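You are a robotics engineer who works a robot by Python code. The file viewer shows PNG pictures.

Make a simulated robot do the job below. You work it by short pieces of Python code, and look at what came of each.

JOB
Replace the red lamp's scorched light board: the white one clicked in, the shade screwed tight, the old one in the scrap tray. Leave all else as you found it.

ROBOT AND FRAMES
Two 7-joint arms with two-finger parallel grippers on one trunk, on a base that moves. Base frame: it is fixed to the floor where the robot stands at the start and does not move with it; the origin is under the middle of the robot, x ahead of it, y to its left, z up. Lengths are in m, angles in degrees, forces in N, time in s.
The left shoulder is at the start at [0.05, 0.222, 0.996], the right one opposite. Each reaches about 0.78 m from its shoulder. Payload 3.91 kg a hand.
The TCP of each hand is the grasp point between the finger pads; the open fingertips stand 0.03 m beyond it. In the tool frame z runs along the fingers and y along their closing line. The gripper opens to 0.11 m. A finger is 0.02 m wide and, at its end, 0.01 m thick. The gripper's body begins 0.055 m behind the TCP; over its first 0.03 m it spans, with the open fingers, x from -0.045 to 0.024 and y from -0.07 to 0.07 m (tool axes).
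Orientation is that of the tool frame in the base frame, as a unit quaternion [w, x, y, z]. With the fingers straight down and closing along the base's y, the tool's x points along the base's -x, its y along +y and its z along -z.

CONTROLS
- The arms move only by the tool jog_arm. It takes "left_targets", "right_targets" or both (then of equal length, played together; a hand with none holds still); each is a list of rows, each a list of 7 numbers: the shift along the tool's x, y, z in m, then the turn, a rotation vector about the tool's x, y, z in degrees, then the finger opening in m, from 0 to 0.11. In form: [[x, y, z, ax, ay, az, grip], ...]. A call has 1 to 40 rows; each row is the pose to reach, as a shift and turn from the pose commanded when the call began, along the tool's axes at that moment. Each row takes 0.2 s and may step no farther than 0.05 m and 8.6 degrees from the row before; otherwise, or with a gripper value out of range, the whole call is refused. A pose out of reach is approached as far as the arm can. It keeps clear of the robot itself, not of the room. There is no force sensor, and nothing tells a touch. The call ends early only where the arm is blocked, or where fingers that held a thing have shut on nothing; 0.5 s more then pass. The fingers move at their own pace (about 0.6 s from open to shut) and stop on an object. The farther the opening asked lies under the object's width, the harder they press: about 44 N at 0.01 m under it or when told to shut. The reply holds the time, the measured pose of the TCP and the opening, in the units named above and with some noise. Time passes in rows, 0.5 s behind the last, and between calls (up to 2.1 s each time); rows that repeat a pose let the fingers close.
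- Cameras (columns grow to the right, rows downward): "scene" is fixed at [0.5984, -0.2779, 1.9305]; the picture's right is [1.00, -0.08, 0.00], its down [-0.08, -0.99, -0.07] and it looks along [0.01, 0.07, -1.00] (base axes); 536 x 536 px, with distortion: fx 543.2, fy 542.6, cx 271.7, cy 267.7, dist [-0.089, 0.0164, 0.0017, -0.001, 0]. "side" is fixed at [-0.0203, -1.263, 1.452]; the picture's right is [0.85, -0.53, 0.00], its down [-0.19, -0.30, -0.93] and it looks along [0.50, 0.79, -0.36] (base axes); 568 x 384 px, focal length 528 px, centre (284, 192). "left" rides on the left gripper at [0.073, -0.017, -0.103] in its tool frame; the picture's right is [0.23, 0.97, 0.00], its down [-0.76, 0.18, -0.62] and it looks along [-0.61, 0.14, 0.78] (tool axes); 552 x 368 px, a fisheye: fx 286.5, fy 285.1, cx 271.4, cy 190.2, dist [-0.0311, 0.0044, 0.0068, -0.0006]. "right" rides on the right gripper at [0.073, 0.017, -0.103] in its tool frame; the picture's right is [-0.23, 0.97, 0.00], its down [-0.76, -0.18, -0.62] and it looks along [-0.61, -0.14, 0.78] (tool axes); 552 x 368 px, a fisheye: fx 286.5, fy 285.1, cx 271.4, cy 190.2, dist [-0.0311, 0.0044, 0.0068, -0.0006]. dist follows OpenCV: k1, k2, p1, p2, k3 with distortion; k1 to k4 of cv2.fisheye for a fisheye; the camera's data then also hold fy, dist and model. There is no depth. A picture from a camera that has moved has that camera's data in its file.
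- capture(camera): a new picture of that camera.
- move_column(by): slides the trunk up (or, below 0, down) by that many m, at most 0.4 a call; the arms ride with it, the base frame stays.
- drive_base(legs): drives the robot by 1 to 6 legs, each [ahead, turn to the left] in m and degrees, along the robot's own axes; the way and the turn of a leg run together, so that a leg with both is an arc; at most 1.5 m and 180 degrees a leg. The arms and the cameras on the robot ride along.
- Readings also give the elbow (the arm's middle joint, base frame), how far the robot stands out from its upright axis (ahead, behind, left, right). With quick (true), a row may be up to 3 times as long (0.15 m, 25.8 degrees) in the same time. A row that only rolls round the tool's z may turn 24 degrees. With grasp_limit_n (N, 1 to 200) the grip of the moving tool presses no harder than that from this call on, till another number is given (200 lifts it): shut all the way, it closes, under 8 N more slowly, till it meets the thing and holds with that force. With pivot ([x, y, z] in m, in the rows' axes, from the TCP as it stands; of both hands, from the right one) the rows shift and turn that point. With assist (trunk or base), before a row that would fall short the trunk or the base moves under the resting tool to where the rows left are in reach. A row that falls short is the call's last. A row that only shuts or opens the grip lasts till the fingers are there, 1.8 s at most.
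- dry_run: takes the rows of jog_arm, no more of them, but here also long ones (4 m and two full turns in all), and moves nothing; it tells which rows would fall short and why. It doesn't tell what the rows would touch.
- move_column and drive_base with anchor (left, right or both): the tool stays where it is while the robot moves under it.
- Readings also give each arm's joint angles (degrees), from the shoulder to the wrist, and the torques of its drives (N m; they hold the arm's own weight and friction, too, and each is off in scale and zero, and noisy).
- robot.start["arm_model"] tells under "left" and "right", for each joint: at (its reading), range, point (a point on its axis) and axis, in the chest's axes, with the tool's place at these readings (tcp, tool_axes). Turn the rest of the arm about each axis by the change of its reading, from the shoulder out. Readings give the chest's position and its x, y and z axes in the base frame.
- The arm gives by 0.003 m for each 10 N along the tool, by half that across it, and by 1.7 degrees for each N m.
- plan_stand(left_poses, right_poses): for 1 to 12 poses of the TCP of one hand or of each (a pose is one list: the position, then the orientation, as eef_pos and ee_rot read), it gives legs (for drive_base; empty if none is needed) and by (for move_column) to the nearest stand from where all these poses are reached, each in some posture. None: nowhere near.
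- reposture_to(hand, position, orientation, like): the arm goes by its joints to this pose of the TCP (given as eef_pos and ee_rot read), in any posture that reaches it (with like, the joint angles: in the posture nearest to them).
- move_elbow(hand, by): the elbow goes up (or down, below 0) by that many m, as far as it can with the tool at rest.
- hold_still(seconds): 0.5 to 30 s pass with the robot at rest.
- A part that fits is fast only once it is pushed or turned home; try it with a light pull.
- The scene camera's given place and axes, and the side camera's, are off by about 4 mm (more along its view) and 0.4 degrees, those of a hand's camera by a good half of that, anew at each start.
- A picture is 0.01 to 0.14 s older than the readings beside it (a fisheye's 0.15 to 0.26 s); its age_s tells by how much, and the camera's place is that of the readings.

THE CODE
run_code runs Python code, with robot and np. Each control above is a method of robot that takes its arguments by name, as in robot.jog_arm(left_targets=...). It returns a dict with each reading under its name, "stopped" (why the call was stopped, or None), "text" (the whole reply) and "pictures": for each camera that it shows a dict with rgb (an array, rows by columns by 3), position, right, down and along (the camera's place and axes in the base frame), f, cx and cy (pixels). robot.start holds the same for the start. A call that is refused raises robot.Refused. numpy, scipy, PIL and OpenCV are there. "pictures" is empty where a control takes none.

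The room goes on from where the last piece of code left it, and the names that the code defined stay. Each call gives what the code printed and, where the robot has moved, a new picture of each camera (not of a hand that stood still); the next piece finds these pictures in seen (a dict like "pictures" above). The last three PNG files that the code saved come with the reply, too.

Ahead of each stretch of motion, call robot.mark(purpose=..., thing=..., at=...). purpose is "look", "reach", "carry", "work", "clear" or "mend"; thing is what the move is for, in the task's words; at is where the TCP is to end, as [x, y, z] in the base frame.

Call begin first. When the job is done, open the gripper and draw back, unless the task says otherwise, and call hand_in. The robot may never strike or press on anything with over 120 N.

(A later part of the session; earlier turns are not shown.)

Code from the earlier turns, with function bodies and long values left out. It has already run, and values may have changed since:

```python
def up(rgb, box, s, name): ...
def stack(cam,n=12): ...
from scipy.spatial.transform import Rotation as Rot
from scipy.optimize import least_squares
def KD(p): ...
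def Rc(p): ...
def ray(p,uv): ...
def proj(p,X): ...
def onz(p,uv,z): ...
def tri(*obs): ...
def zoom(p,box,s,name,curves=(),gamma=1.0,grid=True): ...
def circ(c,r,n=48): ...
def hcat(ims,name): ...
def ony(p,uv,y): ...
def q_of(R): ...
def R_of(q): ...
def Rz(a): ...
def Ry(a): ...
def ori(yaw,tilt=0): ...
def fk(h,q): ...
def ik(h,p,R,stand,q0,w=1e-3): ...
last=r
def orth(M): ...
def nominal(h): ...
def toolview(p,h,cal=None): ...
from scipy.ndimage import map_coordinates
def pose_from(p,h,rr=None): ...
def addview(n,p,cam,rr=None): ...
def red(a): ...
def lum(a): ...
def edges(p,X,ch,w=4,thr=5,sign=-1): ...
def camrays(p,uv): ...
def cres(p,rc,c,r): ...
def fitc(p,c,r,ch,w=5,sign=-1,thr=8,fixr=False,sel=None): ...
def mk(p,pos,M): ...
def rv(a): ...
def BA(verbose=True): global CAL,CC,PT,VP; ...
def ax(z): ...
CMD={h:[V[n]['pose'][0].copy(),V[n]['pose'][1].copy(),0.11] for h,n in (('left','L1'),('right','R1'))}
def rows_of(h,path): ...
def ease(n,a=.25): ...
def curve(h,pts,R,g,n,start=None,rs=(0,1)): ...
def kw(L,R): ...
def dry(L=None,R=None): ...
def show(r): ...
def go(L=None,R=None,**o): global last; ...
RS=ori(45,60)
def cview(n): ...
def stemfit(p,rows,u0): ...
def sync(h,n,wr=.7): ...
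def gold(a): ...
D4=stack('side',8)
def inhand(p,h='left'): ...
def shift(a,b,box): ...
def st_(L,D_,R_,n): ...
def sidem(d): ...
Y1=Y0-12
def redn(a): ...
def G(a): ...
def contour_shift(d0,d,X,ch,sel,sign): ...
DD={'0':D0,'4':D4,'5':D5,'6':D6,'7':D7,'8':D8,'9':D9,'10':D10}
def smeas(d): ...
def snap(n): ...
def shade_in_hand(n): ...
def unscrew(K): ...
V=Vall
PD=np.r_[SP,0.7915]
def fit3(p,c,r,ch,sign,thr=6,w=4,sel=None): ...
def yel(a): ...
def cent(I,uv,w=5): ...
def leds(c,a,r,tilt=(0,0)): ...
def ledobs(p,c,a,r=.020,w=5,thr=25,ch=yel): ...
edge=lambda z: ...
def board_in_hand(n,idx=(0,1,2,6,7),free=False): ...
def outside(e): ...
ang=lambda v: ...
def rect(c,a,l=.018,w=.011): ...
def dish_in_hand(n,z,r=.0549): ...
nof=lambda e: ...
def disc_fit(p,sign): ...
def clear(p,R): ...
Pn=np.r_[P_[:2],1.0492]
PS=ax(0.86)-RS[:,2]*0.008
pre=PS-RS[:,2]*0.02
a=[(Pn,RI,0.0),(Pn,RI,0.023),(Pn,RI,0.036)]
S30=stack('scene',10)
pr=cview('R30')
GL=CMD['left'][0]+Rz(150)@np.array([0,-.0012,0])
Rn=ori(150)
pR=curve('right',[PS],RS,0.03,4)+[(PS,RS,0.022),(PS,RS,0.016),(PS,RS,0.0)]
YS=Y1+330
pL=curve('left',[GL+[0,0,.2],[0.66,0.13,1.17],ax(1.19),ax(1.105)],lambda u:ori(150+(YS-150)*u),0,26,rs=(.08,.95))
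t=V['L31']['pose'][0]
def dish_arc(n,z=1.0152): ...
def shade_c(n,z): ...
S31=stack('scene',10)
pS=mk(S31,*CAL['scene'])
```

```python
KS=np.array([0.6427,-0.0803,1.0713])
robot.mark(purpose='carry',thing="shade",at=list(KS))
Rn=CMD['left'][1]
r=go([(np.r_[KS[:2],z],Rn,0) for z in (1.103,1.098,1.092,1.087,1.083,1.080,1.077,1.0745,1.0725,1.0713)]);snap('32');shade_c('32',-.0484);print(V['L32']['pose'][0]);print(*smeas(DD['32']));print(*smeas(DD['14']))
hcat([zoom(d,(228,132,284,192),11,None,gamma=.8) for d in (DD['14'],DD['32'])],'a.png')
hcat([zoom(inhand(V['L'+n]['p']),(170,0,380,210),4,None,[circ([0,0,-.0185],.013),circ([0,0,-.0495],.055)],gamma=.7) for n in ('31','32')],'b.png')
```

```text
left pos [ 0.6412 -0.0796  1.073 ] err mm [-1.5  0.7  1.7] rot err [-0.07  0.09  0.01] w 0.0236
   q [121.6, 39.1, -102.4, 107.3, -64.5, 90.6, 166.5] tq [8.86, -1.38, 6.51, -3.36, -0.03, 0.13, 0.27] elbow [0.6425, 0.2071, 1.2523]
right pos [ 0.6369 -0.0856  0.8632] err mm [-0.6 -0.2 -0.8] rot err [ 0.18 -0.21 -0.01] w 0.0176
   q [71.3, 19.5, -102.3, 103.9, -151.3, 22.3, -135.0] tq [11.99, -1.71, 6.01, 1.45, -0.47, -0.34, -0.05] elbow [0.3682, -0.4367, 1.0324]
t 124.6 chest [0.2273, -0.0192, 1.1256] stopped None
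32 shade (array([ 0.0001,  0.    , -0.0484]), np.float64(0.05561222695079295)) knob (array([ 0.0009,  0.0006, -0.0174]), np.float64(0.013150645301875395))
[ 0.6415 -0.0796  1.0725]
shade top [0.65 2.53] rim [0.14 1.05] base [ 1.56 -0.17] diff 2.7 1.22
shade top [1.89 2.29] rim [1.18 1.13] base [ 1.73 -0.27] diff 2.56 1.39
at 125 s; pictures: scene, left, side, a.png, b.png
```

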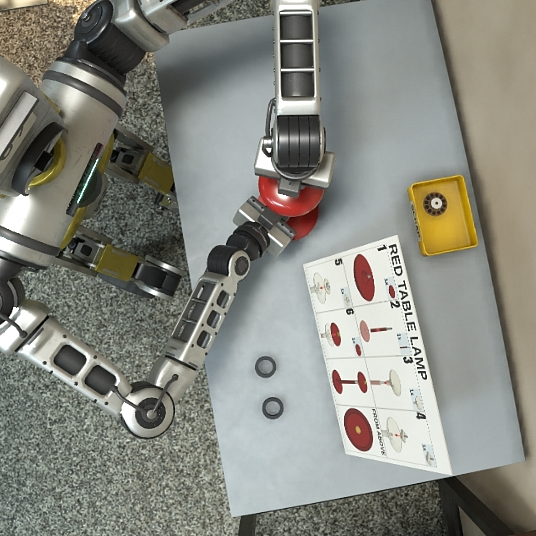

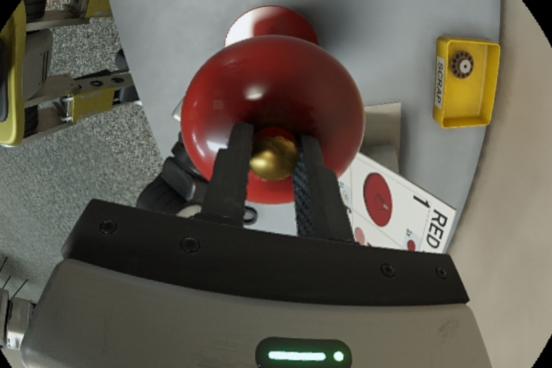

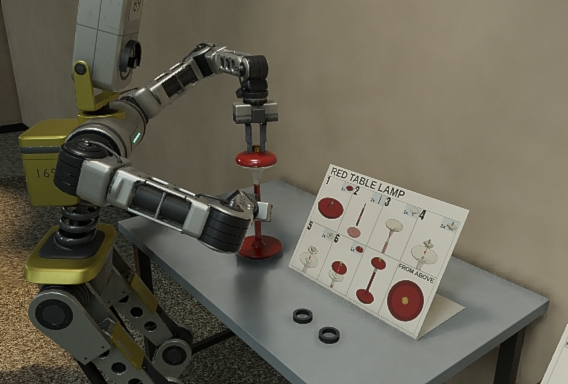

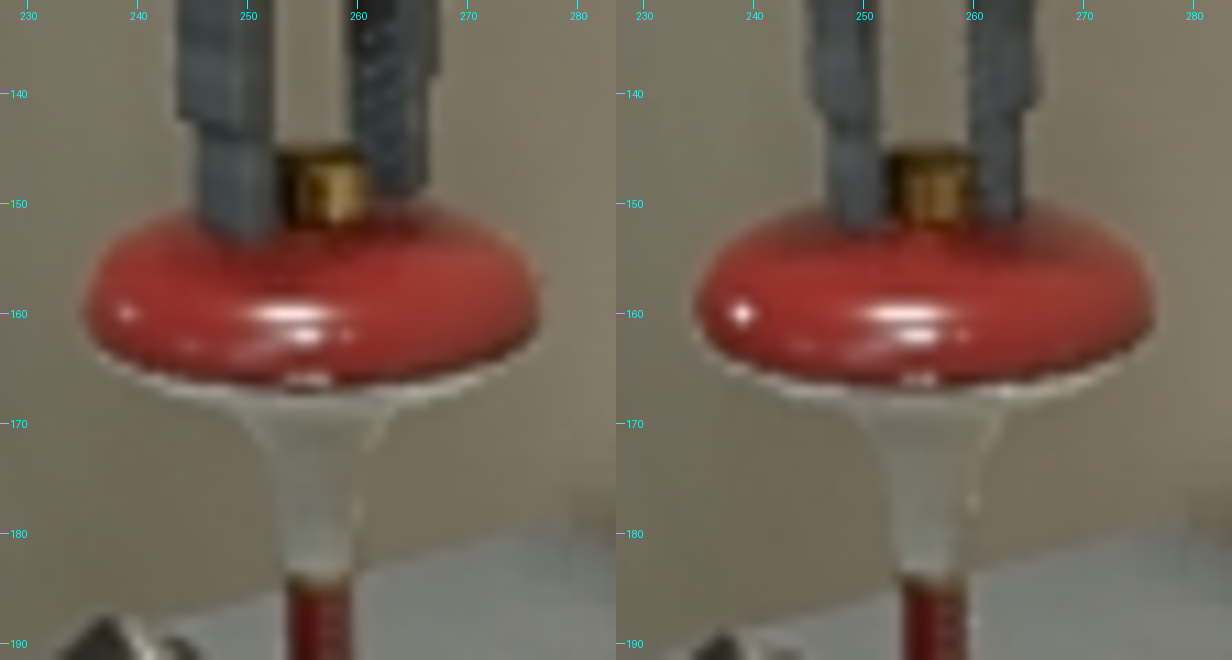

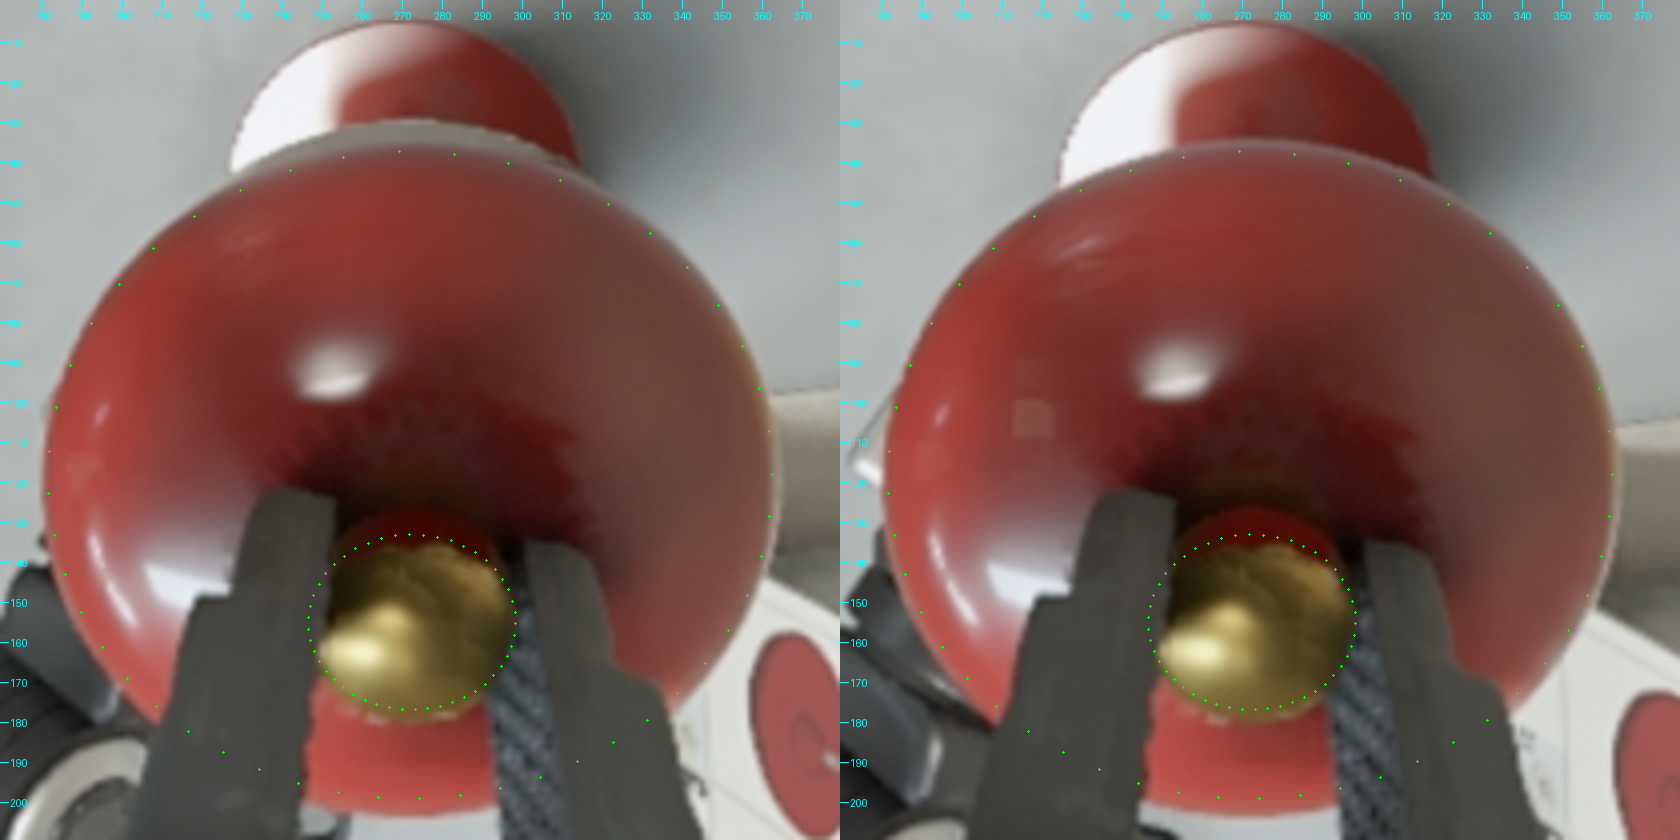

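```python
robot.mark(purpose='work',thing="shade",at=list(KS))
Pz=lambda z:np.r_[KS[:2],z]
def screw(z,Ya,deg,n=19):
    a=[(Pz(z),ori(Ya-4),0)]
    return a+curve('left',[Pz(z)],lambda u:ori(Ya-4-(deg-4)*u),0,n,start=a[-1])
r=go(screw(1.0702,YS,330,21));snap('33');shade_c('33',-.0484);print(V['L33']['pose'][0]);print(*smeas(DD['33']))
```

```text
left pos [ 0.6422 -0.0814  1.0701] err mm [-0.5 -1.1 -0.1] rot err [0.07 0.09 0.07] w 0.0236
   q [102.4, 39.2, -78.8, 107.3, -74.7, 104.9, -158.0] tq [9.25, 0.14, 7.04, -1.32, 0.0, -0.01, 0.28] elbow [0.6676, 0.1948, 1.1821]
right pos [ 0.6368 -0.0856  0.8632] err mm [-0.7 -0.2 -0.8] rot err [ 0.24 -0.36  0.01] w 0.0176
   q [71.2, 19.6, -102.2, 104.0, -151.4, 22.4, -135.0] tq [12.12, -1.61, 6.1, 1.57, -0.27, -0.62, -0.13] elbow [0.368, -0.438, 1.0277]
t 129.4 chest [0.2273, -0.0192, 1.1252] stopped None
33 shade (array([ 0.0008,  0.0002, -0.0484]), np.float64(0.05585458296222292)) knob (array([ 0.001 ,  0.0003, -0.0174]), np.float64(0.013233719500253368))
[ 0.6418 -0.0808  1.0711]
shade top [1.48 1.78] rim [1.02 0.55] base [ 1.49 -0.23] diff 2.0 0.77
at 129 s; pictures: scene, left, side
```

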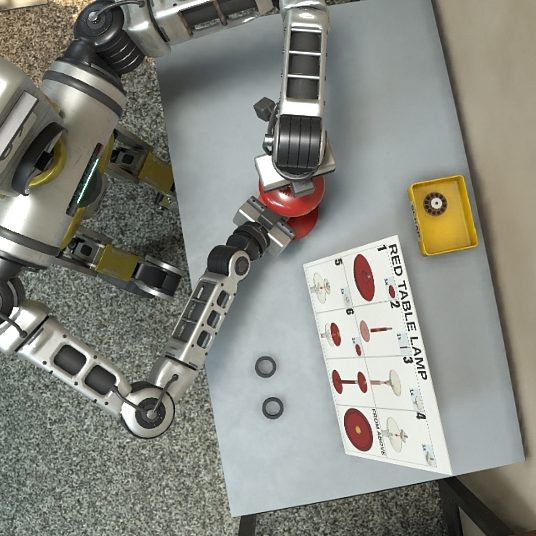

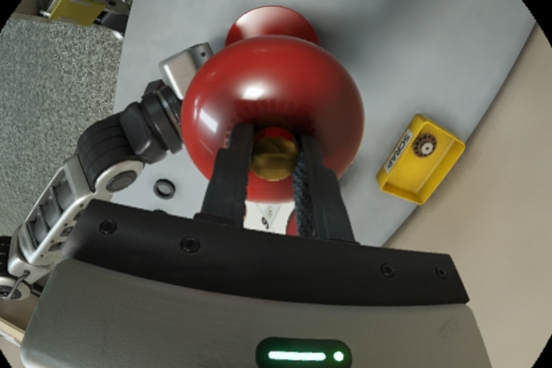

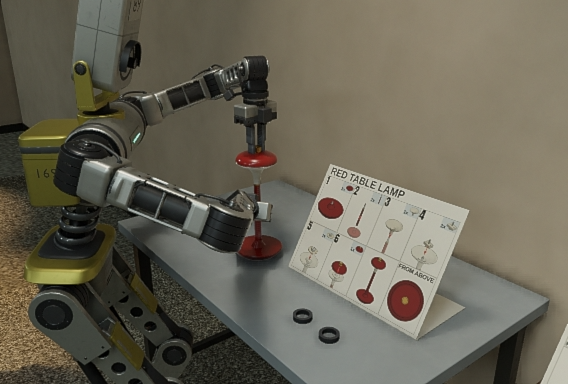

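```python
def regrip(z,Ya,Yb):
    Rn=CMD['left'][1];a=[(Pz(z),Rn,0.022),(Pz(z),Rn,0.042)]
    a+=curve('left',[Pz(z)],lambda u:ori(Ya+(Yb-Ya)*u),0.042,max(6,int(np.ceil(abs(Yb-Ya)/17.5))),start=a[-1])
    return a+[(Pz(z),ori(Yb),0.028),(Pz(z),ori(Yb),0.0)]
robot.mark(purpose='work',thing="shade",at=list(Pz(1.0705)))
r=go(regrip(1.0722,YS-330,250));snap('34');shade_c('34',-.049)
r=go(screw(1.0708,250,330,20));snap('35');shade_c('35',-.049);print(V['L35']['pose'][0]);print(*smeas(DD['35']))
```

```text
left pos [ 0.6412 -0.0812  1.0718] err mm [-1.5 -0.9 -0.4] rot err [-0.06 -0.32  0.05] w 0.0234
   q [131.4, 36.5, -114.5, 107.4, -58.5, 83.4, 159.8] tq [8.82, -1.51, 6.14, -3.88, 0.2, 0.03, 0.28] elbow [0.6231, 0.2068, 1.2852]
right pos [ 0.6367 -0.0856  0.8632] err mm [-0.8 -0.2 -0.8] rot err [ 0.24 -0.36  0.01] w 0.0176
   q [71.2, 19.6, -102.2, 104.1, -151.4, 22.4, -135.0] tq [12.44, -1.53, 6.07, 1.38, -0.34, -0.49, -0.08] elbow [0.369, -0.4377, 1.0294]
t 134.6 chest [0.2275, -0.0203, 1.1246] stopped None
34 shade (array([ 0.0002,  0.0001, -0.049 ]), np.float64(0.05546190470403439)) knob (array([ 0.0011,  0.0007, -0.018 ]), np.float64(0.013131992446598762))
left pos [ 0.6413 -0.0808  1.0719] err mm [-1.4 -0.5  1.1] rot err [ 0.    0.   -0.02] w 0.0234
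   q [101.8, 39.2, -77.9, 107.2, -74.9, 105.5, -161.1] tq [9.53, -0.76, 7.41, -1.46, -0.01, 0.1, 0.22] elbow [0.6651, 0.194, 1.1794]
right pos [ 0.637  -0.0854  0.8633] err mm [-0.5 -0.  -0.7] rot err [ 0.34 -0.32  0.06] w 0.0176
   q [71.6, 19.5, -102.3, 104.1, -151.0, 22.5, -135.0] tq [12.07, -1.64, 6.25, 1.64, -0.37, -0.52, -0.05] elbow [0.3703, -0.4383, 1.0287]
t 139.1 chest [0.2271, -0.0193, 1.1244] stopped None
35 shade (array([ 0.001 ,  0.0002, -0.049 ]), np.float64(0.05572946497627067)) knob (array([ 0.001 ,  0.0004, -0.018 ]), np.float64(0.013235269925127684))
[ 0.6417 -0.0798  1.0716]
shade top [1.65 1.26] rim [1.1  0.45] base [ 1.61 -0.12] diff 1.38 0.57
at 139 s; pictures: scene, left, side
```

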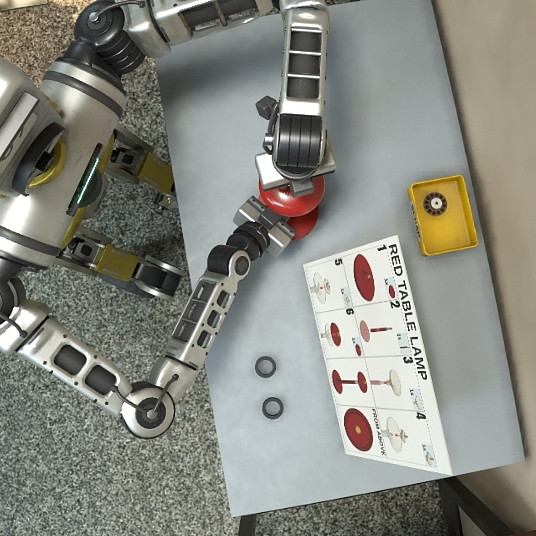

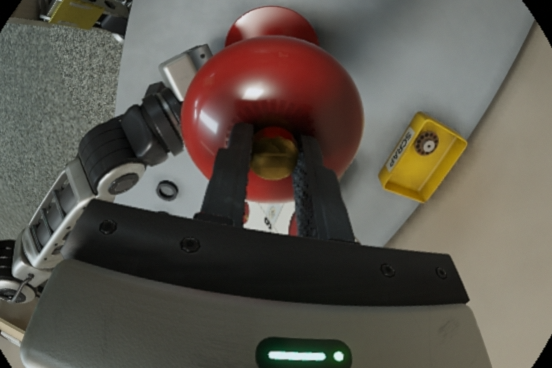

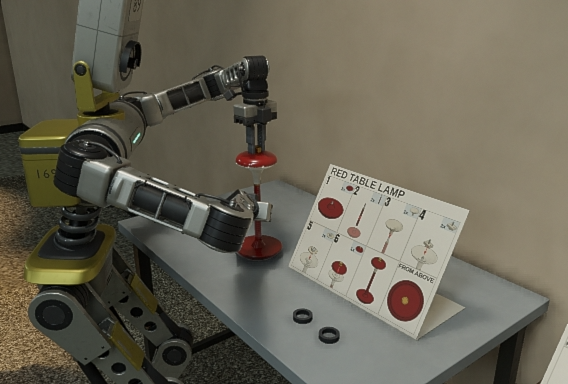

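```python
robot.mark(purpose='work',thing="shade",at=list(Pz(1.0703)))
r=go(regrip(1.0715,-80,250));snap('36');shade_c('36',-.049)
r=go(screw(1.0703,250,290,18));snap('37');shade_c('37',-.049);print(V['L37']['pose'][0]);print(*smeas(DD['37']))
print('R view tray',shift(V['R36']['p'],V['R37']['p'],(40,85,170,165)))
```

```text
left pos [ 0.6425 -0.0811  1.0709] err mm [-0.2 -0.8 -0.6] rot err [-0.03 -0.16  0.21] w 0.0234
   q [131.4, 36.4, -114.6, 107.3, -58.5, 83.4, 159.9] tq [8.81, -1.88, 6.24, -3.97, 0.13, 0.04, 0.27] elbow [0.622, 0.2033, 1.2849]
right pos [ 0.6369 -0.0855  0.8632] err mm [-0.6 -0.1 -0.8] rot err [ 0.34 -0.32  0.06] w 0.0176
   q [71.4, 19.5, -102.3, 104.0, -151.2, 22.4, -135.0] tq [12.14, -1.47, 6.57, 1.46, -0.41, -0.63, -0.07] elbow [0.3687, -0.4377, 1.0299]
t 144.3 chest [0.2285, -0.02, 1.1262] stopped None
36 shade (array([-0.0002, -0.0001, -0.049 ]), np.float64(0.05536554930453568)) knob (array([ 0.0005,  0.0005, -0.018 ]), np.float64(0.01310933135407754))
left pos [ 0.6416 -0.0798  1.0701] err mm [-1.1  0.5 -0.2] rot err [-0.15 -0.07  0.23] w 0.0234
   q [104.3, 39.6, -81.4, 107.4, -73.7, 103.2, -121.4] tq [9.05, -0.89, 7.18, -2.08, 0.09, 0.12, 0.21] elbow [0.663, 0.1989, 1.1891]
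right pos [ 0.6369 -0.0853  0.8633] err mm [-0.6  0.1 -0.7] rot err [ 0.04 -0.27  0.03] w 0.0176
   q [71.3, 19.4, -102.3, 103.9, -151.3, 22.4, -135.0] tq [11.92, -1.28, 6.68, 1.24, -0.44, -0.54, -0.01] elbow [0.3696, -0.4357, 1.0312]
t 148.4 chest [0.2279, -0.0187, 1.1265] stopped None
37 shade (array([-0.0002, -0.0001, -0.049 ]), np.float64(0.0553103559320607)) knob (array([ 0.0006,  0.0003, -0.018 ]), np.float64(0.013159199349347457))
[ 0.6415 -0.0798  1.0705]
shade top [1.04 0.58] rim [0.89 0.27] base [ 1.94 -0.19] diff 0.76 0.45
R view tray [-0.1659 -0.1867]
at 148 s; pictures: scene, left, side
```

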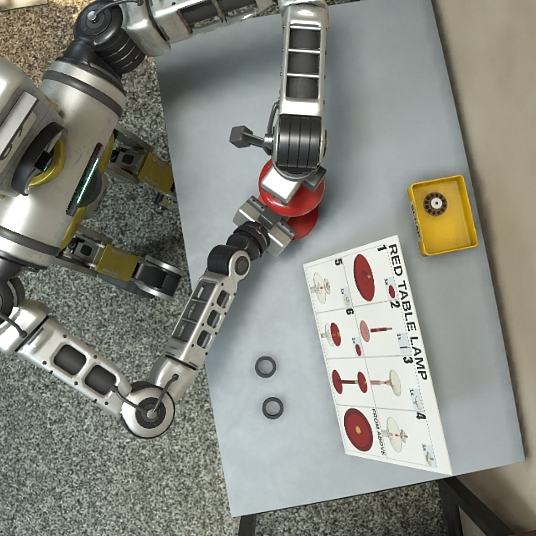

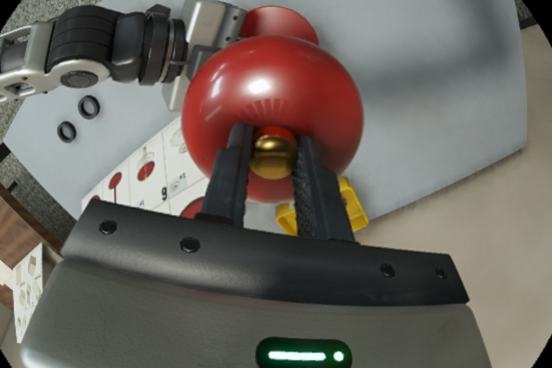

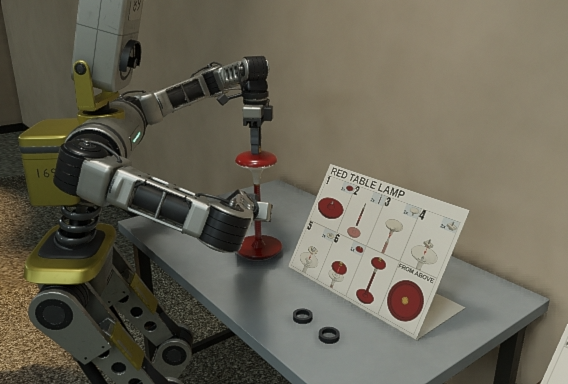

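```python
robot.mark(purpose='work',thing="shade",at=list(Pz(1.0703)))
r=go(regrip(1.0708,-40,220),grasp_limit_n=18);snap('38');shade_c('38',-.049)
ref=V['R38']['p'];Y=220
def feel():
    s=shift(ref,stack('right',3),(40,85,170,165));tq=last['left_joint torques'][6]-0.26
    print('>>> turned',220-Y,'torque',round(tq,2),'right hand view shift',s);return tq,s
r=go(screw(1.0702,Y,110,9));Y-=110;tq,s=feel()
while tq>-0.16 and abs(s[0])<1.3 and Y>-60:
    Ya=Y;r=go(curve('left',[Pz(1.0702)],lambda u:ori(Ya-25*u),0,4));Y-=25;tq,s=feel()
snap('39');shade_c('39',-.049);print(*smeas(DD['39']))
hcat([zoom(V['L'+n]['p'],(230,90,315,195),7,None,gamma=.6) for n in ('38','39')],'b.png')
hcat([zoom(d,(228,138,284,192),11,None,gamma=.8) for d in (D4,DD['39'])],'a.png')
```

```text
left pos [ 0.6429 -0.0792  1.0721] err mm [0.2 1.1 1.3] rot err [ 0.04 -0.11 -0.01] w 0.0239
   q [127.6, 37.8, -109.8, 107.2, -61.0, 86.3, 131.3] tq [9.39, -1.23, 6.61, -3.75, 0.03, -0.06, 0.3] elbow [0.6295, 0.2081, 1.2677]
right pos [ 0.637  -0.0855  0.8632] err mm [-0.5 -0.1 -0.8] rot err [ 0.18 -0.21 -0.01] w 0.0176
   q [71.4, 19.5, -102.3, 104.0, -151.1, 22.4, -135.0] tq [12.12, -1.75, 6.54, 1.61, -0.42, -0.62, -0.08] elbow [0.3698, -0.4374, 1.0286]
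t 154.2 chest [0.2275, -0.019, 1.1263] stopped None
38 shade (array([-0.0001, -0.0002, -0.049 ]), np.float64(0.055003852735337505)) knob (array([ 0.0003,  0.0003, -0.018 ]), np.float64(0.012867560810094346))
left pos [ 0.643  -0.0799  1.0707] err mm [0.3 0.4 0.5] rot err [-0.32 -0.06 -0.3 ] w 0.0239
   q [116.1, 40.0, -95.6, 107.5, -67.7, 94.5, 25.1] tq [8.17, -1.29, 5.98, -2.39, 0.07, 0.17, 0.23] elbow [0.649, 0.207, 1.2333]
right pos [ 0.6369 -0.0852  0.8633] err mm [-0.6  0.2 -0.7] rot err [ 0.04 -0.27  0.03] w 0.0176
   q [71.3, 19.4, -102.3, 104.0, -151.3, 22.6, -135.0] tq [11.86, -1.06, 6.93, 1.5, -0.47, -0.66, -0.01] elbow [0.3681, -0.4381, 1.0305]
t 156.6 chest [0.2275, -0.0183, 1.1248] stopped None
>>> turned 110 torque -0.03 right hand view shift [-0.1313 -0.4015]
left pos [ 0.6428 -0.0811  1.0708] err mm [ 0.1 -0.8  0.6] rot err [-0.16  0.01  0.38] w 0.0241
   q [114.4, 39.9, -93.7, 107.3, -68.5, 95.7, 1.0] tq [8.52, -0.7, 6.61, -2.23, 0.01, 0.06, 0.1] elbow [0.6557, 0.2087, 1.2244]
right pos [ 0.637  -0.0854  0.8632] err mm [-0.5 -0.  -0.8] rot err [ 0.12 -0.18 -0.19] w 0.0176
   q [71.2, 19.5, -102.2, 104.0, -151.3, 22.6, -134.9] tq [12.22, -1.77, 6.74, 1.59, -0.43, -0.57, -0.1] elbow [0.3709, -0.4364, 1.0292]
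t 157.7 chest [0.2274, -0.0183, 1.1251] stopped None
>>> turned 135 torque -0.16 right hand view shift [ 0.2052 -0.0331]
39 shade (array([ 0.0004, -0.    , -0.049 ]), np.float64(0.05517759685210334)) knob (array([ 0.0007, -0.    , -0.018 ]), np.float64(0.013099987510268847))
shade top [1.42 0.48] rim [0.64 0.06] base [ 1.85 -0.19] diff 0.66 0.24
at 158 s; pictures: scene, left, side, b.png, a.png
```

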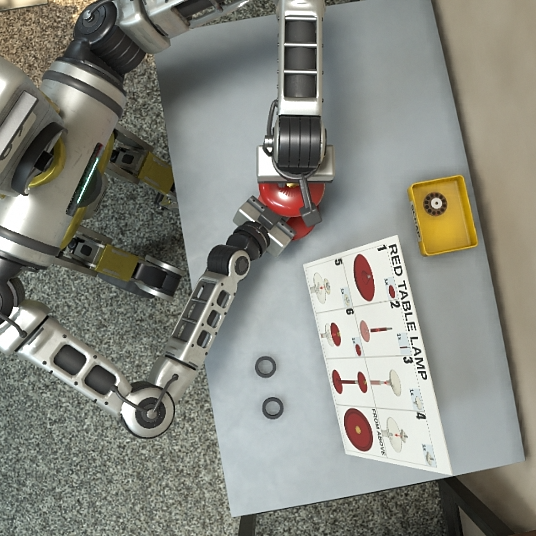

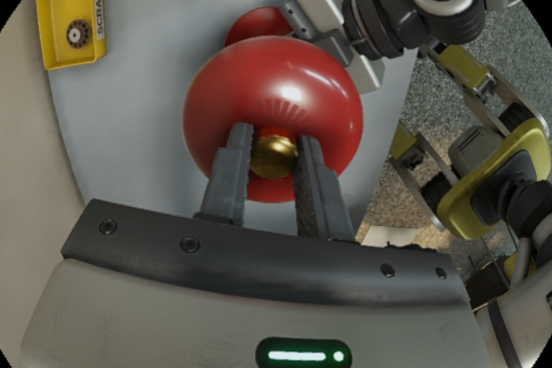

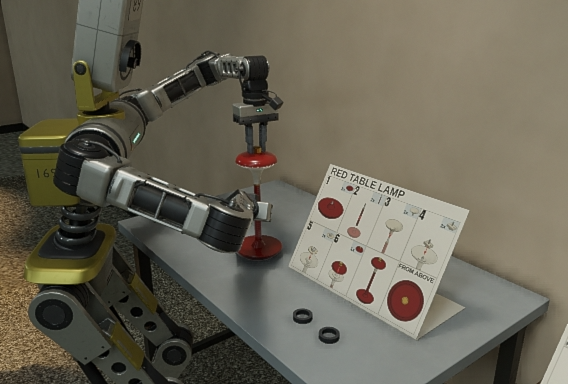

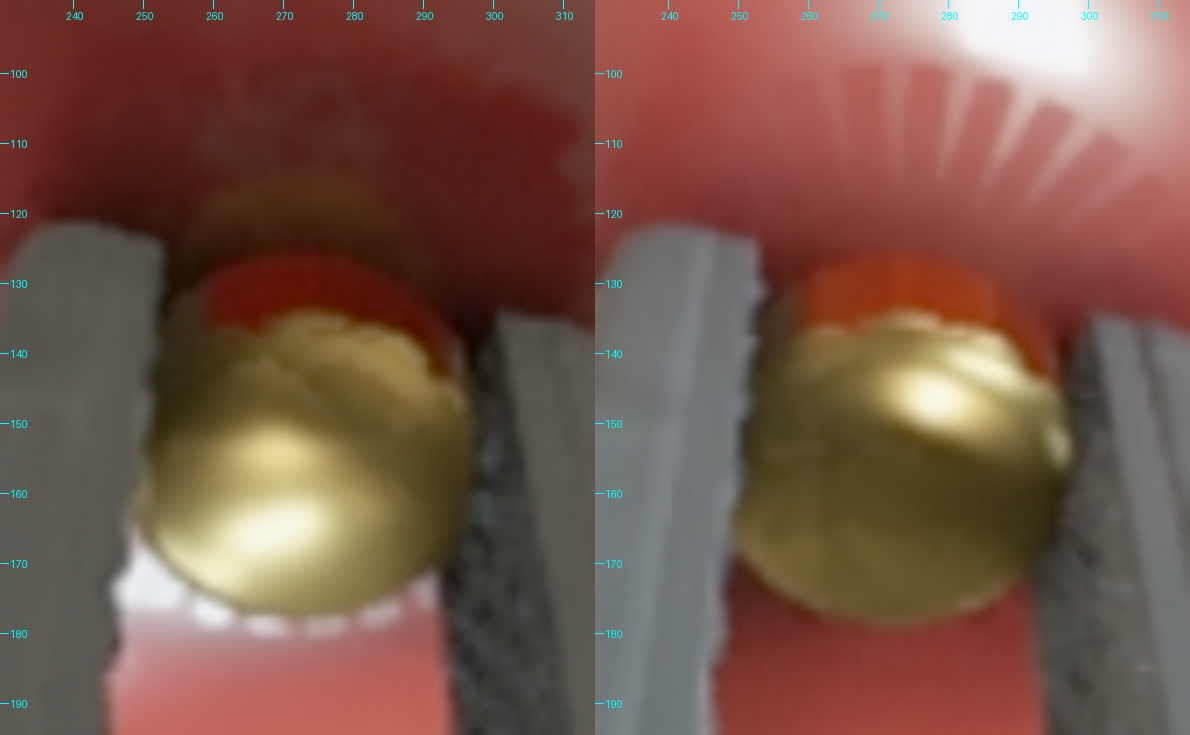

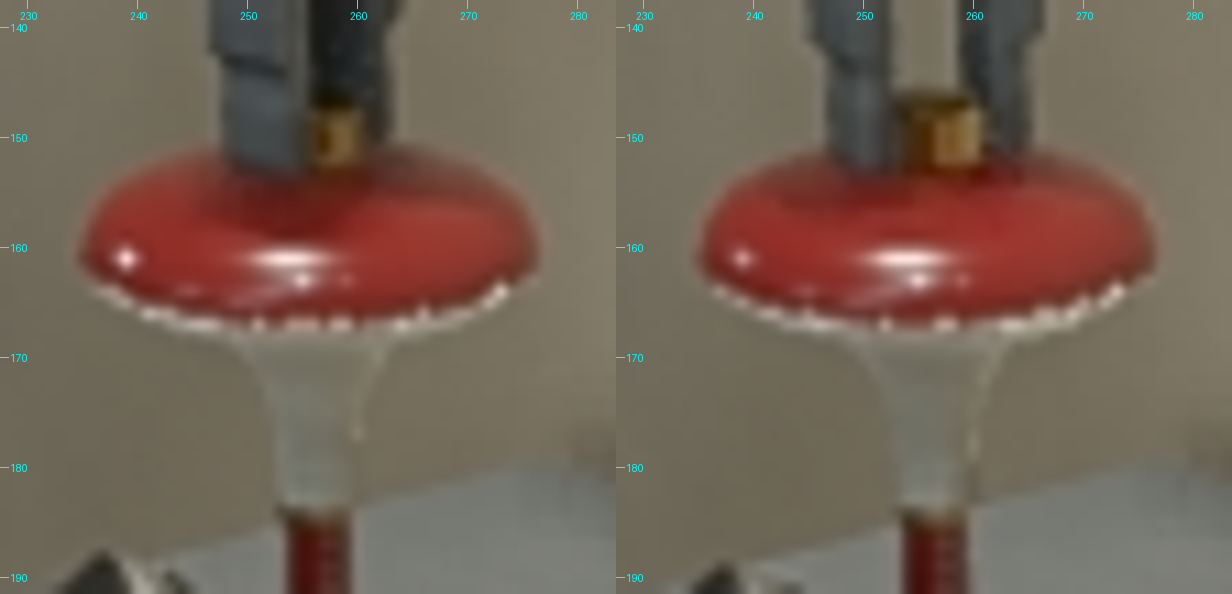

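```python
def facet(n):
    p=inhand(V['L'+n]['p']);I=G(p['rgb']);th=np.radians(np.arange(125,185,.25))
    prof=np.mean([map_coordinates(I,proj(p,np.c_[rr*np.cos(th)+.0005,rr*np.sin(th),0*th-.0325]).T[::-1],order=1) for rr in (.022,.023,.024,.025)],axis=0)
    from scipy.ndimage import gaussian_filter1d
    prof=(prof-gaussian_filter1d(prof,16))*np.hanning(len(th))
    z={m:(prof*np.exp(-1j*m*th)).sum() for m in (32,36,40,48)}
    return {m:(round(abs(v)),round(-np.degrees(np.angle(v))/m,2)) for m,v in z.items()}
Ya=Y;r=go(curve('left',[Pz(1.0702)],lambda u:ori(Ya-12*u),0,4));Y-=12;tq,s=feel()
snap('40');shade_c('40',-.049);print(*smeas(DD['40']));print(facet('39'),facet('40'))
hcat([zoom(V['L'+n]['p'],(230,90,315,195),7,None,gamma=.6) for n in ('39','40')],'b.png')
```

```text
left pos [ 0.6427 -0.0807  1.0703] err mm [ 0.  -0.4  0.1] rot err [0.09 0.07 0.42] w 0.024
   q [113.1, 39.8, -92.2, 107.2, -69.1, 96.8, -10.3] tq [8.23, -1.03, 6.42, -2.17, 0.09, -0.07, 0.13] elbow [0.6541, 0.2057, 1.2197]
right pos [ 0.6369 -0.0853  0.8632] err mm [-0.6  0.1 -0.8] rot err [ 0.03 -0.11 -0.08] w 0.0176
   q [71.1, 19.5, -102.1, 104.0, -151.4, 22.7, -134.9] tq [11.93, -1.35, 6.85, 1.49, -0.51, -0.73, -0.09] elbow [0.3709, -0.4364, 1.0292]
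t 158.7 chest [0.2274, -0.0183, 1.1251] stopped None
>>> turned 147 torque -0.13 right hand view shift [ 0.4914 -0.0425]
40 shade (array([-0.    ,  0.0001, -0.049 ]), np.float64(0.05525211321987306)) knob (array([ 0.0006,  0.0002, -0.018 ]), np.float64(0.013050497982612992))
shade top [1.17 0.37] rim [ 0.71 -0.03] base [ 1.95 -0.28] diff 0.65 0.25
{32: (765, np.float64(2.5)), 36: (658, np.float64(0.15)), 40: (386, np.float64(-1.59)), 48: (43, np.float64(-3.19))} {32: (604, np.float64(3.23)), 36: (539, np.float64(0.83)), 40: (331, np.float64(-0.99)), 48: (36, np.float64(-3.3))}
at 159 s; pictures: scene, left, side, b.png
```

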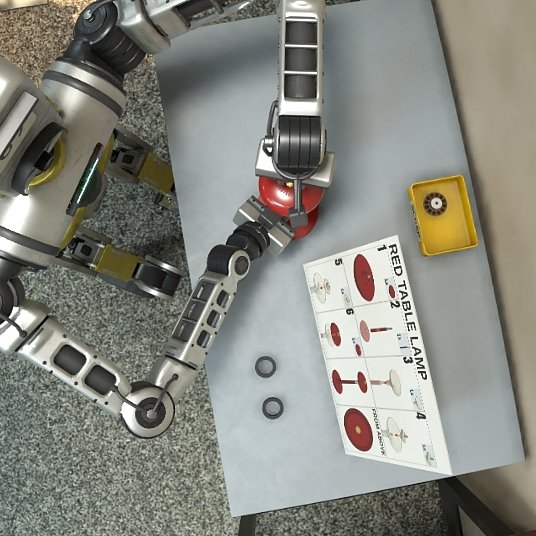

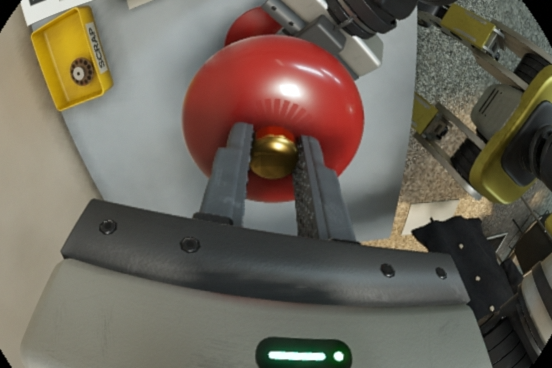

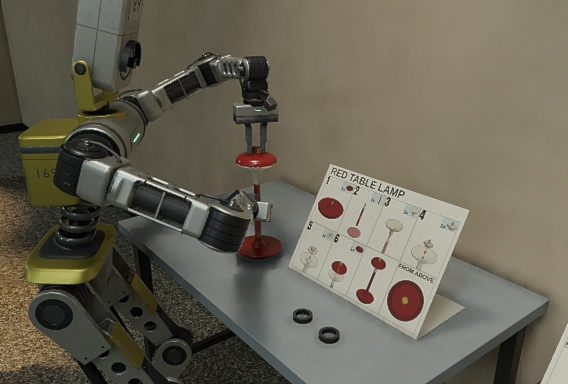

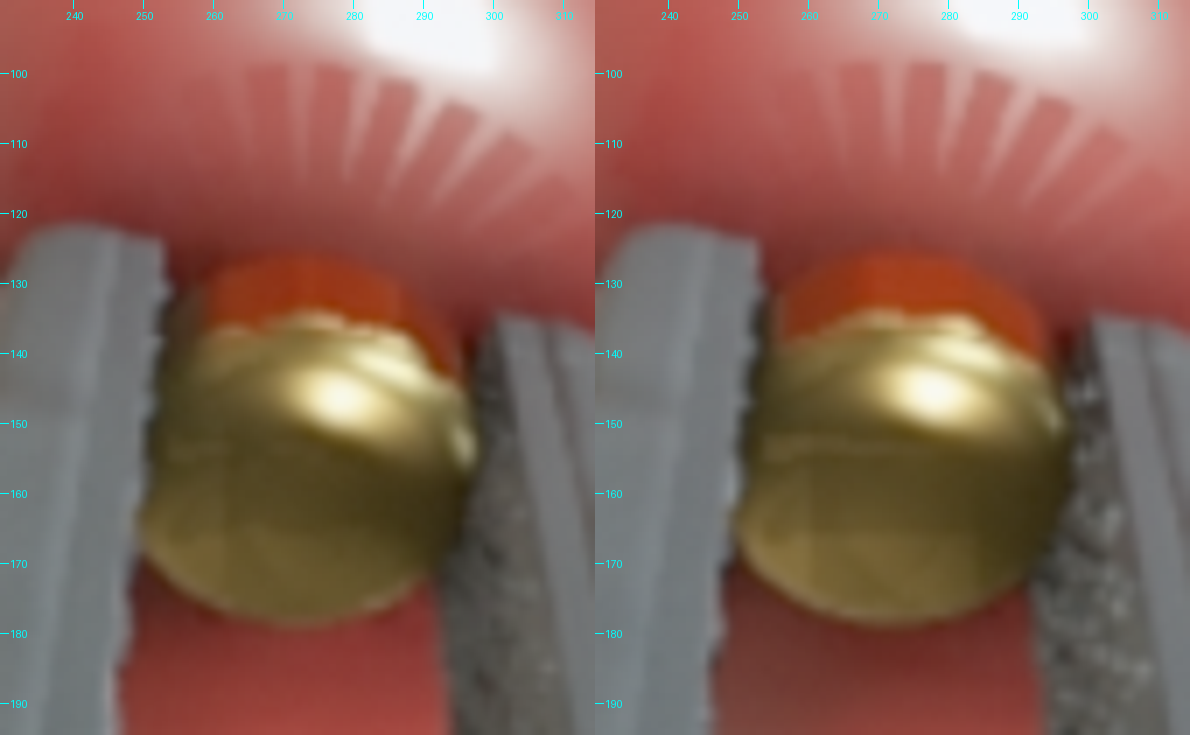

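```python
Ya=Y;a=[(Pz(1.0702),ori(Ya),0)]
r=go(a+curve('left',[Pz(1.0702)],lambda u:ori(Ya-17*u),0,6),grasp_limit_n=200);Y-=17;tq,s=feel()
snap('41');shade_c('41',-.049);print(*smeas(DD['41']));print(facet('40'),facet('41'))
hcat([zoom(V['L'+n]['p'],(230,90,315,195),7,None,gamma=.6) for n in ('39','40','41')],'b.png')
hcat([zoom(V['R'+n]['p'],(190,0,310,160),5,None,gamma=.6) for n in ('38','40','41')],'a.png')
hcat([zoom(DD[n],(240,138,272,170),16,None,gamma=.7) for n in ('39','40','41')],'c.png')
```

```text
left pos [ 0.6425 -0.08    1.0704] err mm [-0.2  0.3  0.2] rot err [ 0.21 -0.15  0.97] w 0.0237
   q [111.4, 39.9, -90.1, 107.3, -70.2, 98.1, -26.4] tq [9.36, -1.15, 7.11, -2.01, 0.19, 0.16, -0.04] elbow [0.657, 0.2032, 1.2129]
right pos [ 0.6371 -0.0852  0.8632] err mm [-0.4  0.2 -0.8] rot err [ 0.21 -0.19 -0.58] w 0.0176
   q [70.8, 19.5, -101.8, 104.1, -151.8, 23.2, -134.7] tq [13.35, -1.49, 6.56, 1.48, -0.53, -0.5, -0.22] elbow [0.3691, -0.4358, 1.03]
t 160.5 chest [0.2274, -0.0182, 1.1251] stopped None
>>> turned 164 torque -0.3 right hand view shift [ 1.6203 -0.0941]
41 shade (array([-0.0002,  0.0002, -0.049 ]), np.float64(0.0553093452464528)) knob (array([ 0.0003,  0.0001, -0.018 ]), np.float64(0.013180032005320096))
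shade top [1.52 0.34] rim [1.22 0.04] base [ 2.16 -0.29] diff 0.63 0.33
{32: (604, np.float64(3.23)), 36: (539, np.float64(0.83)), 40: (331, np.float64(-0.99)), 48: (36, np.float64(-3.3))} {32: (417, np.float64(1.6)), 36: (370, np.float64(-0.68)), 40: (208, np.float64(-2.34)), 48: (26, np.float64(-3.46))}
at 161 s; pictures: scene, left, side, b.png, a.png, c.png
```

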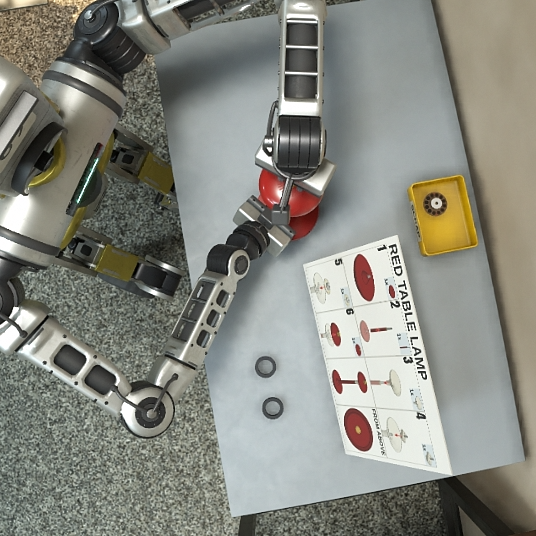

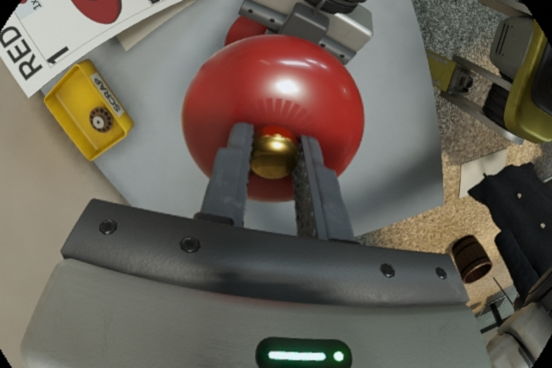

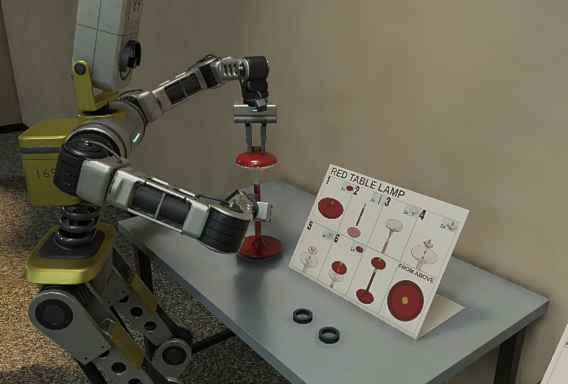

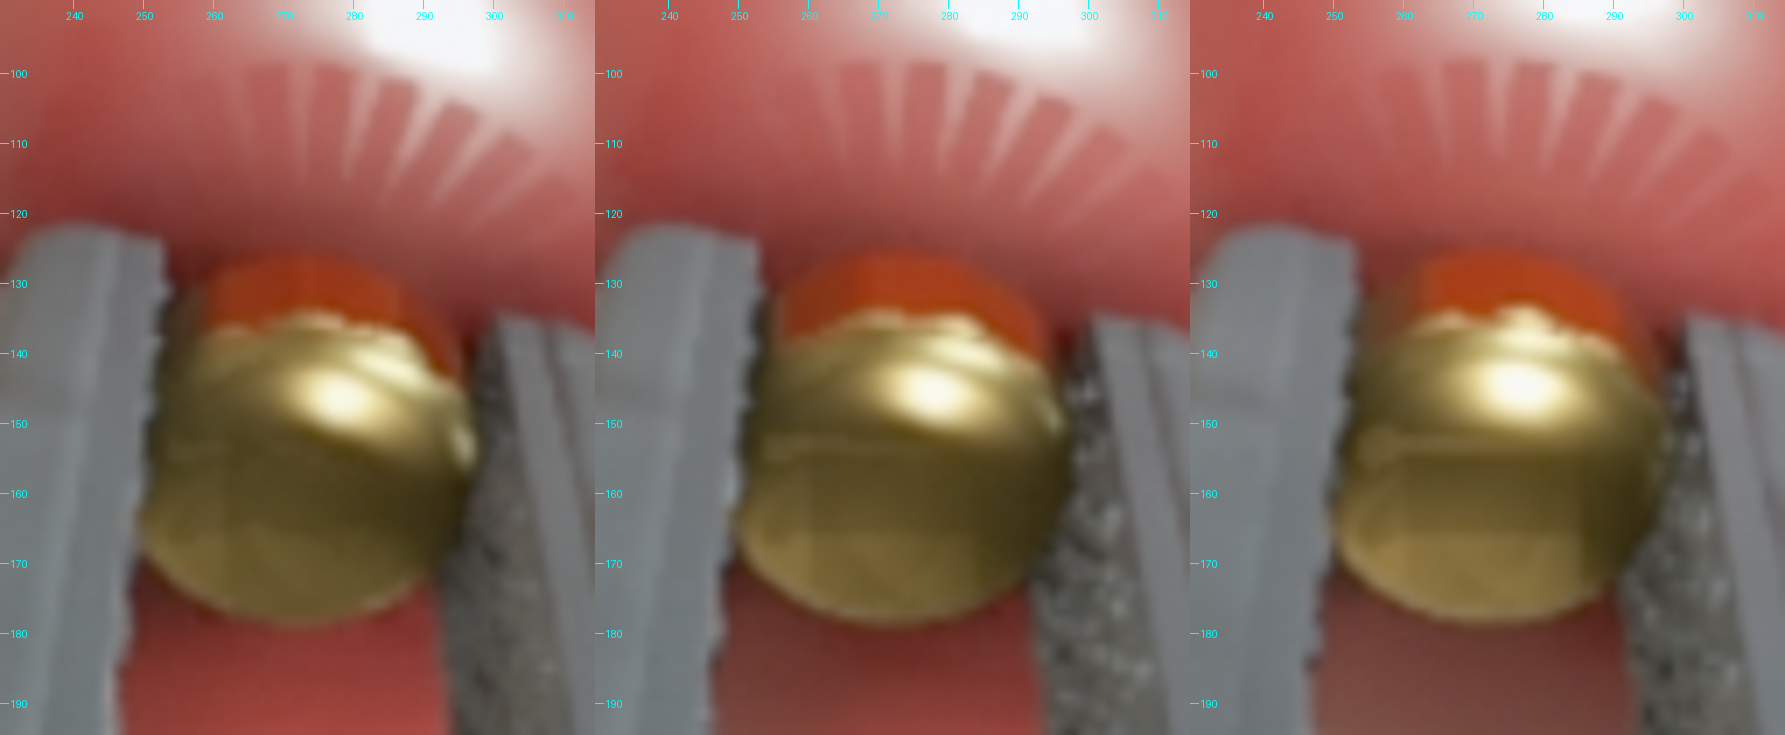

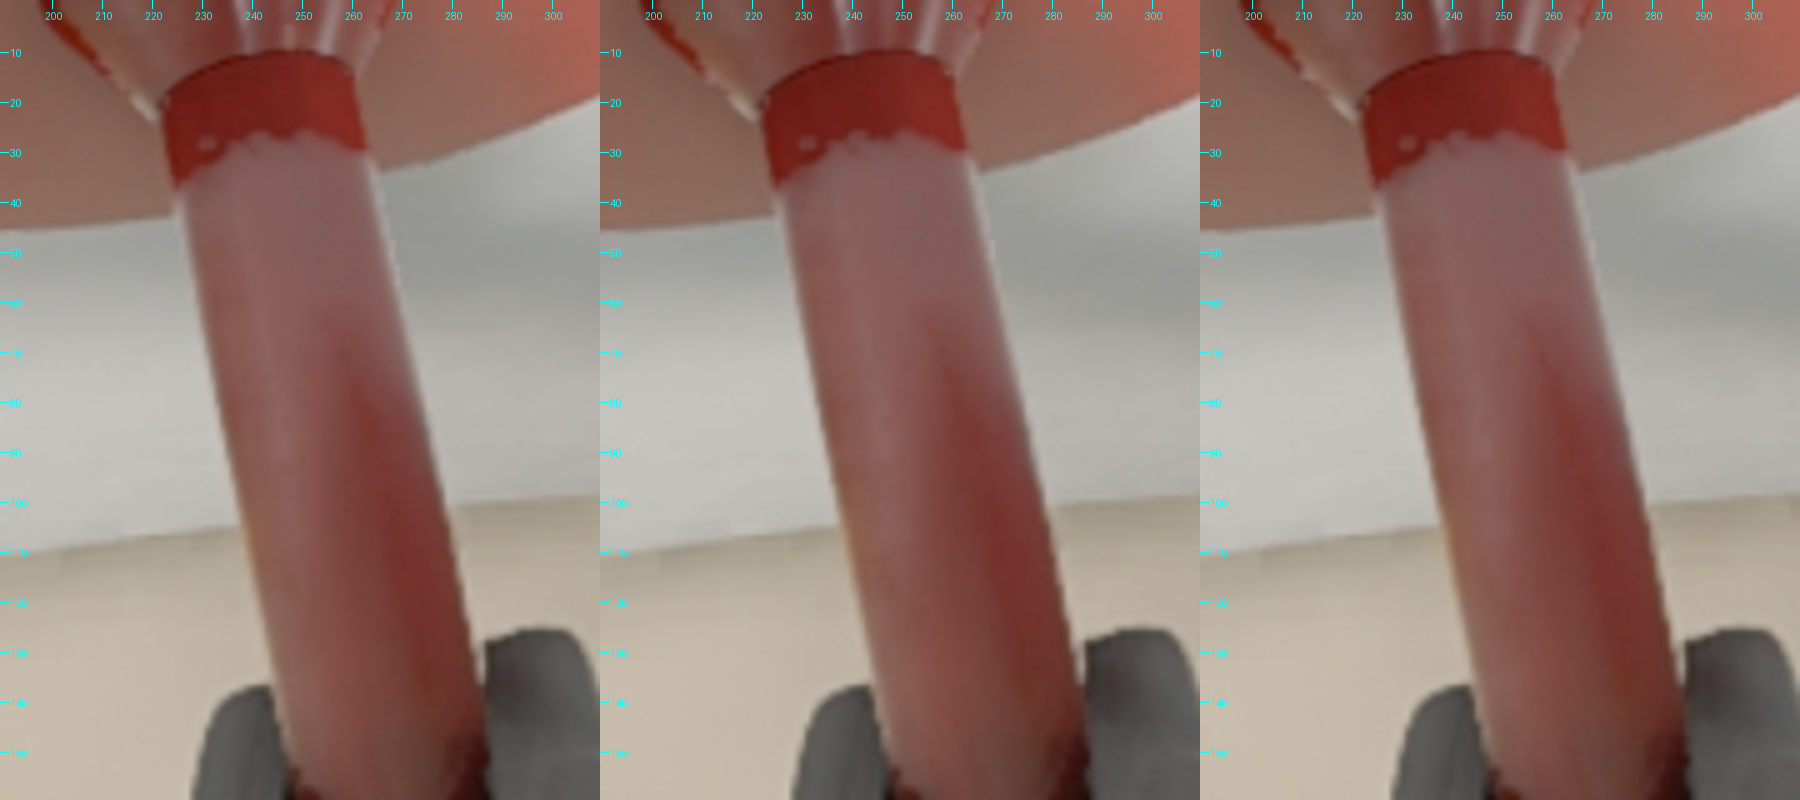

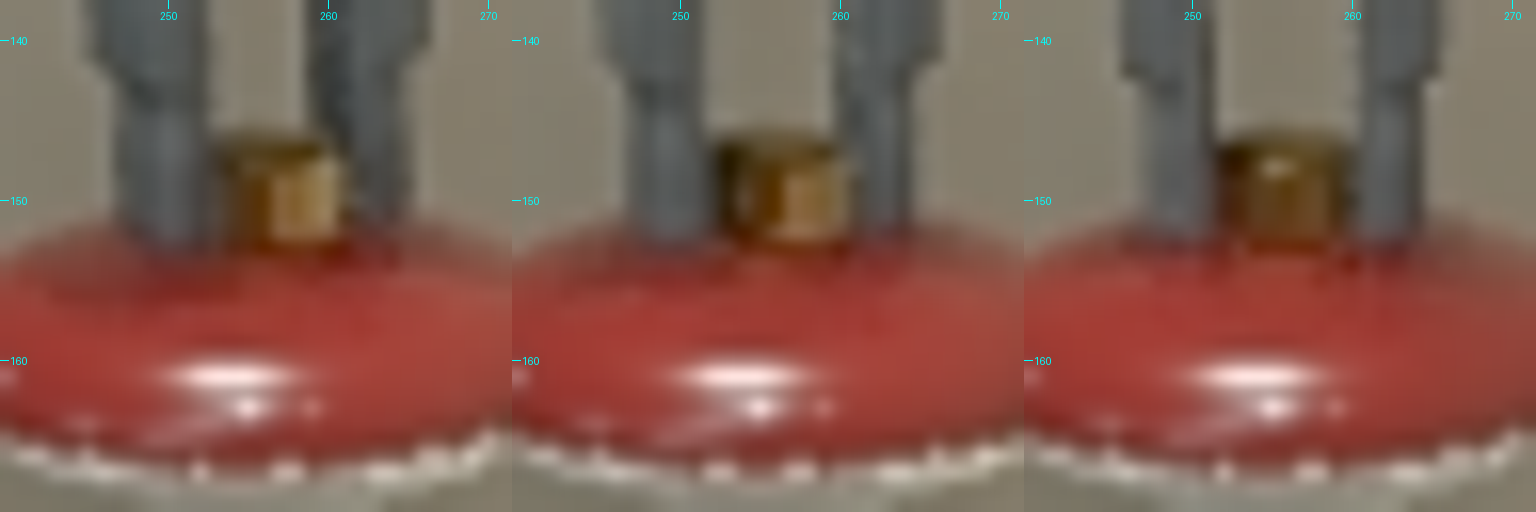

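```python
Y+=1
robot.mark(purpose='work',thing="shade",at=list(Pz(1.0705)))
r=go(curve('left',[Pz(1.0732)],ori(Y),0,3));snap('42');shade_c('42',-.049);print(V['L42']['pose'][0]);print(*smeas(DD['42']))
hcat([zoom(DD[n],(228,138,284,192),10,None,gamma=.8) for n in ('4','41','42')],'c.png')
```

```text
left pos [ 0.6425 -0.0813  1.0722] err mm [-0.2 -1.  -1. ] rot err [ 0.16 -0.05  0.23] w 0.0237
   q [111.5, 39.9, -90.0, 107.2, -70.1, 98.2, -26.1] tq [11.7, -1.32, 8.86, -3.87, 0.13, 0.09, 0.3] elbow [0.6548, 0.2041, 1.2135]
right pos [ 0.6386 -0.0843  0.8645] err mm [1.1 1.1 0.5] rot err [ 0.09 -0.08 -0.17] w 0.0176
   q [71.4, 19.4, -102.1, 104.1, -151.2, 22.8, -134.8] tq [11.72, -1.52, 4.9, 1.18, -0.29, -0.39, -0.19] elbow [0.3737, -0.4367, 1.0307]
t 161.4 chest [0.2278, -0.0183, 1.125] stopped None
42 shade (array([-0.0002,  0.0002, -0.049 ]), np.float64(0.0553273065784649)) knob (array([ 0.0003,  0.0001, -0.018 ]), np.float64(0.013164895572402264))
[ 0.6435 -0.0804  1.0723]
shade top [1.79 0.84] rim [1.64 0.68] base [2.61 0.01] diff 0.83 0.67
at 161 s; pictures: scene, side, c.png
```

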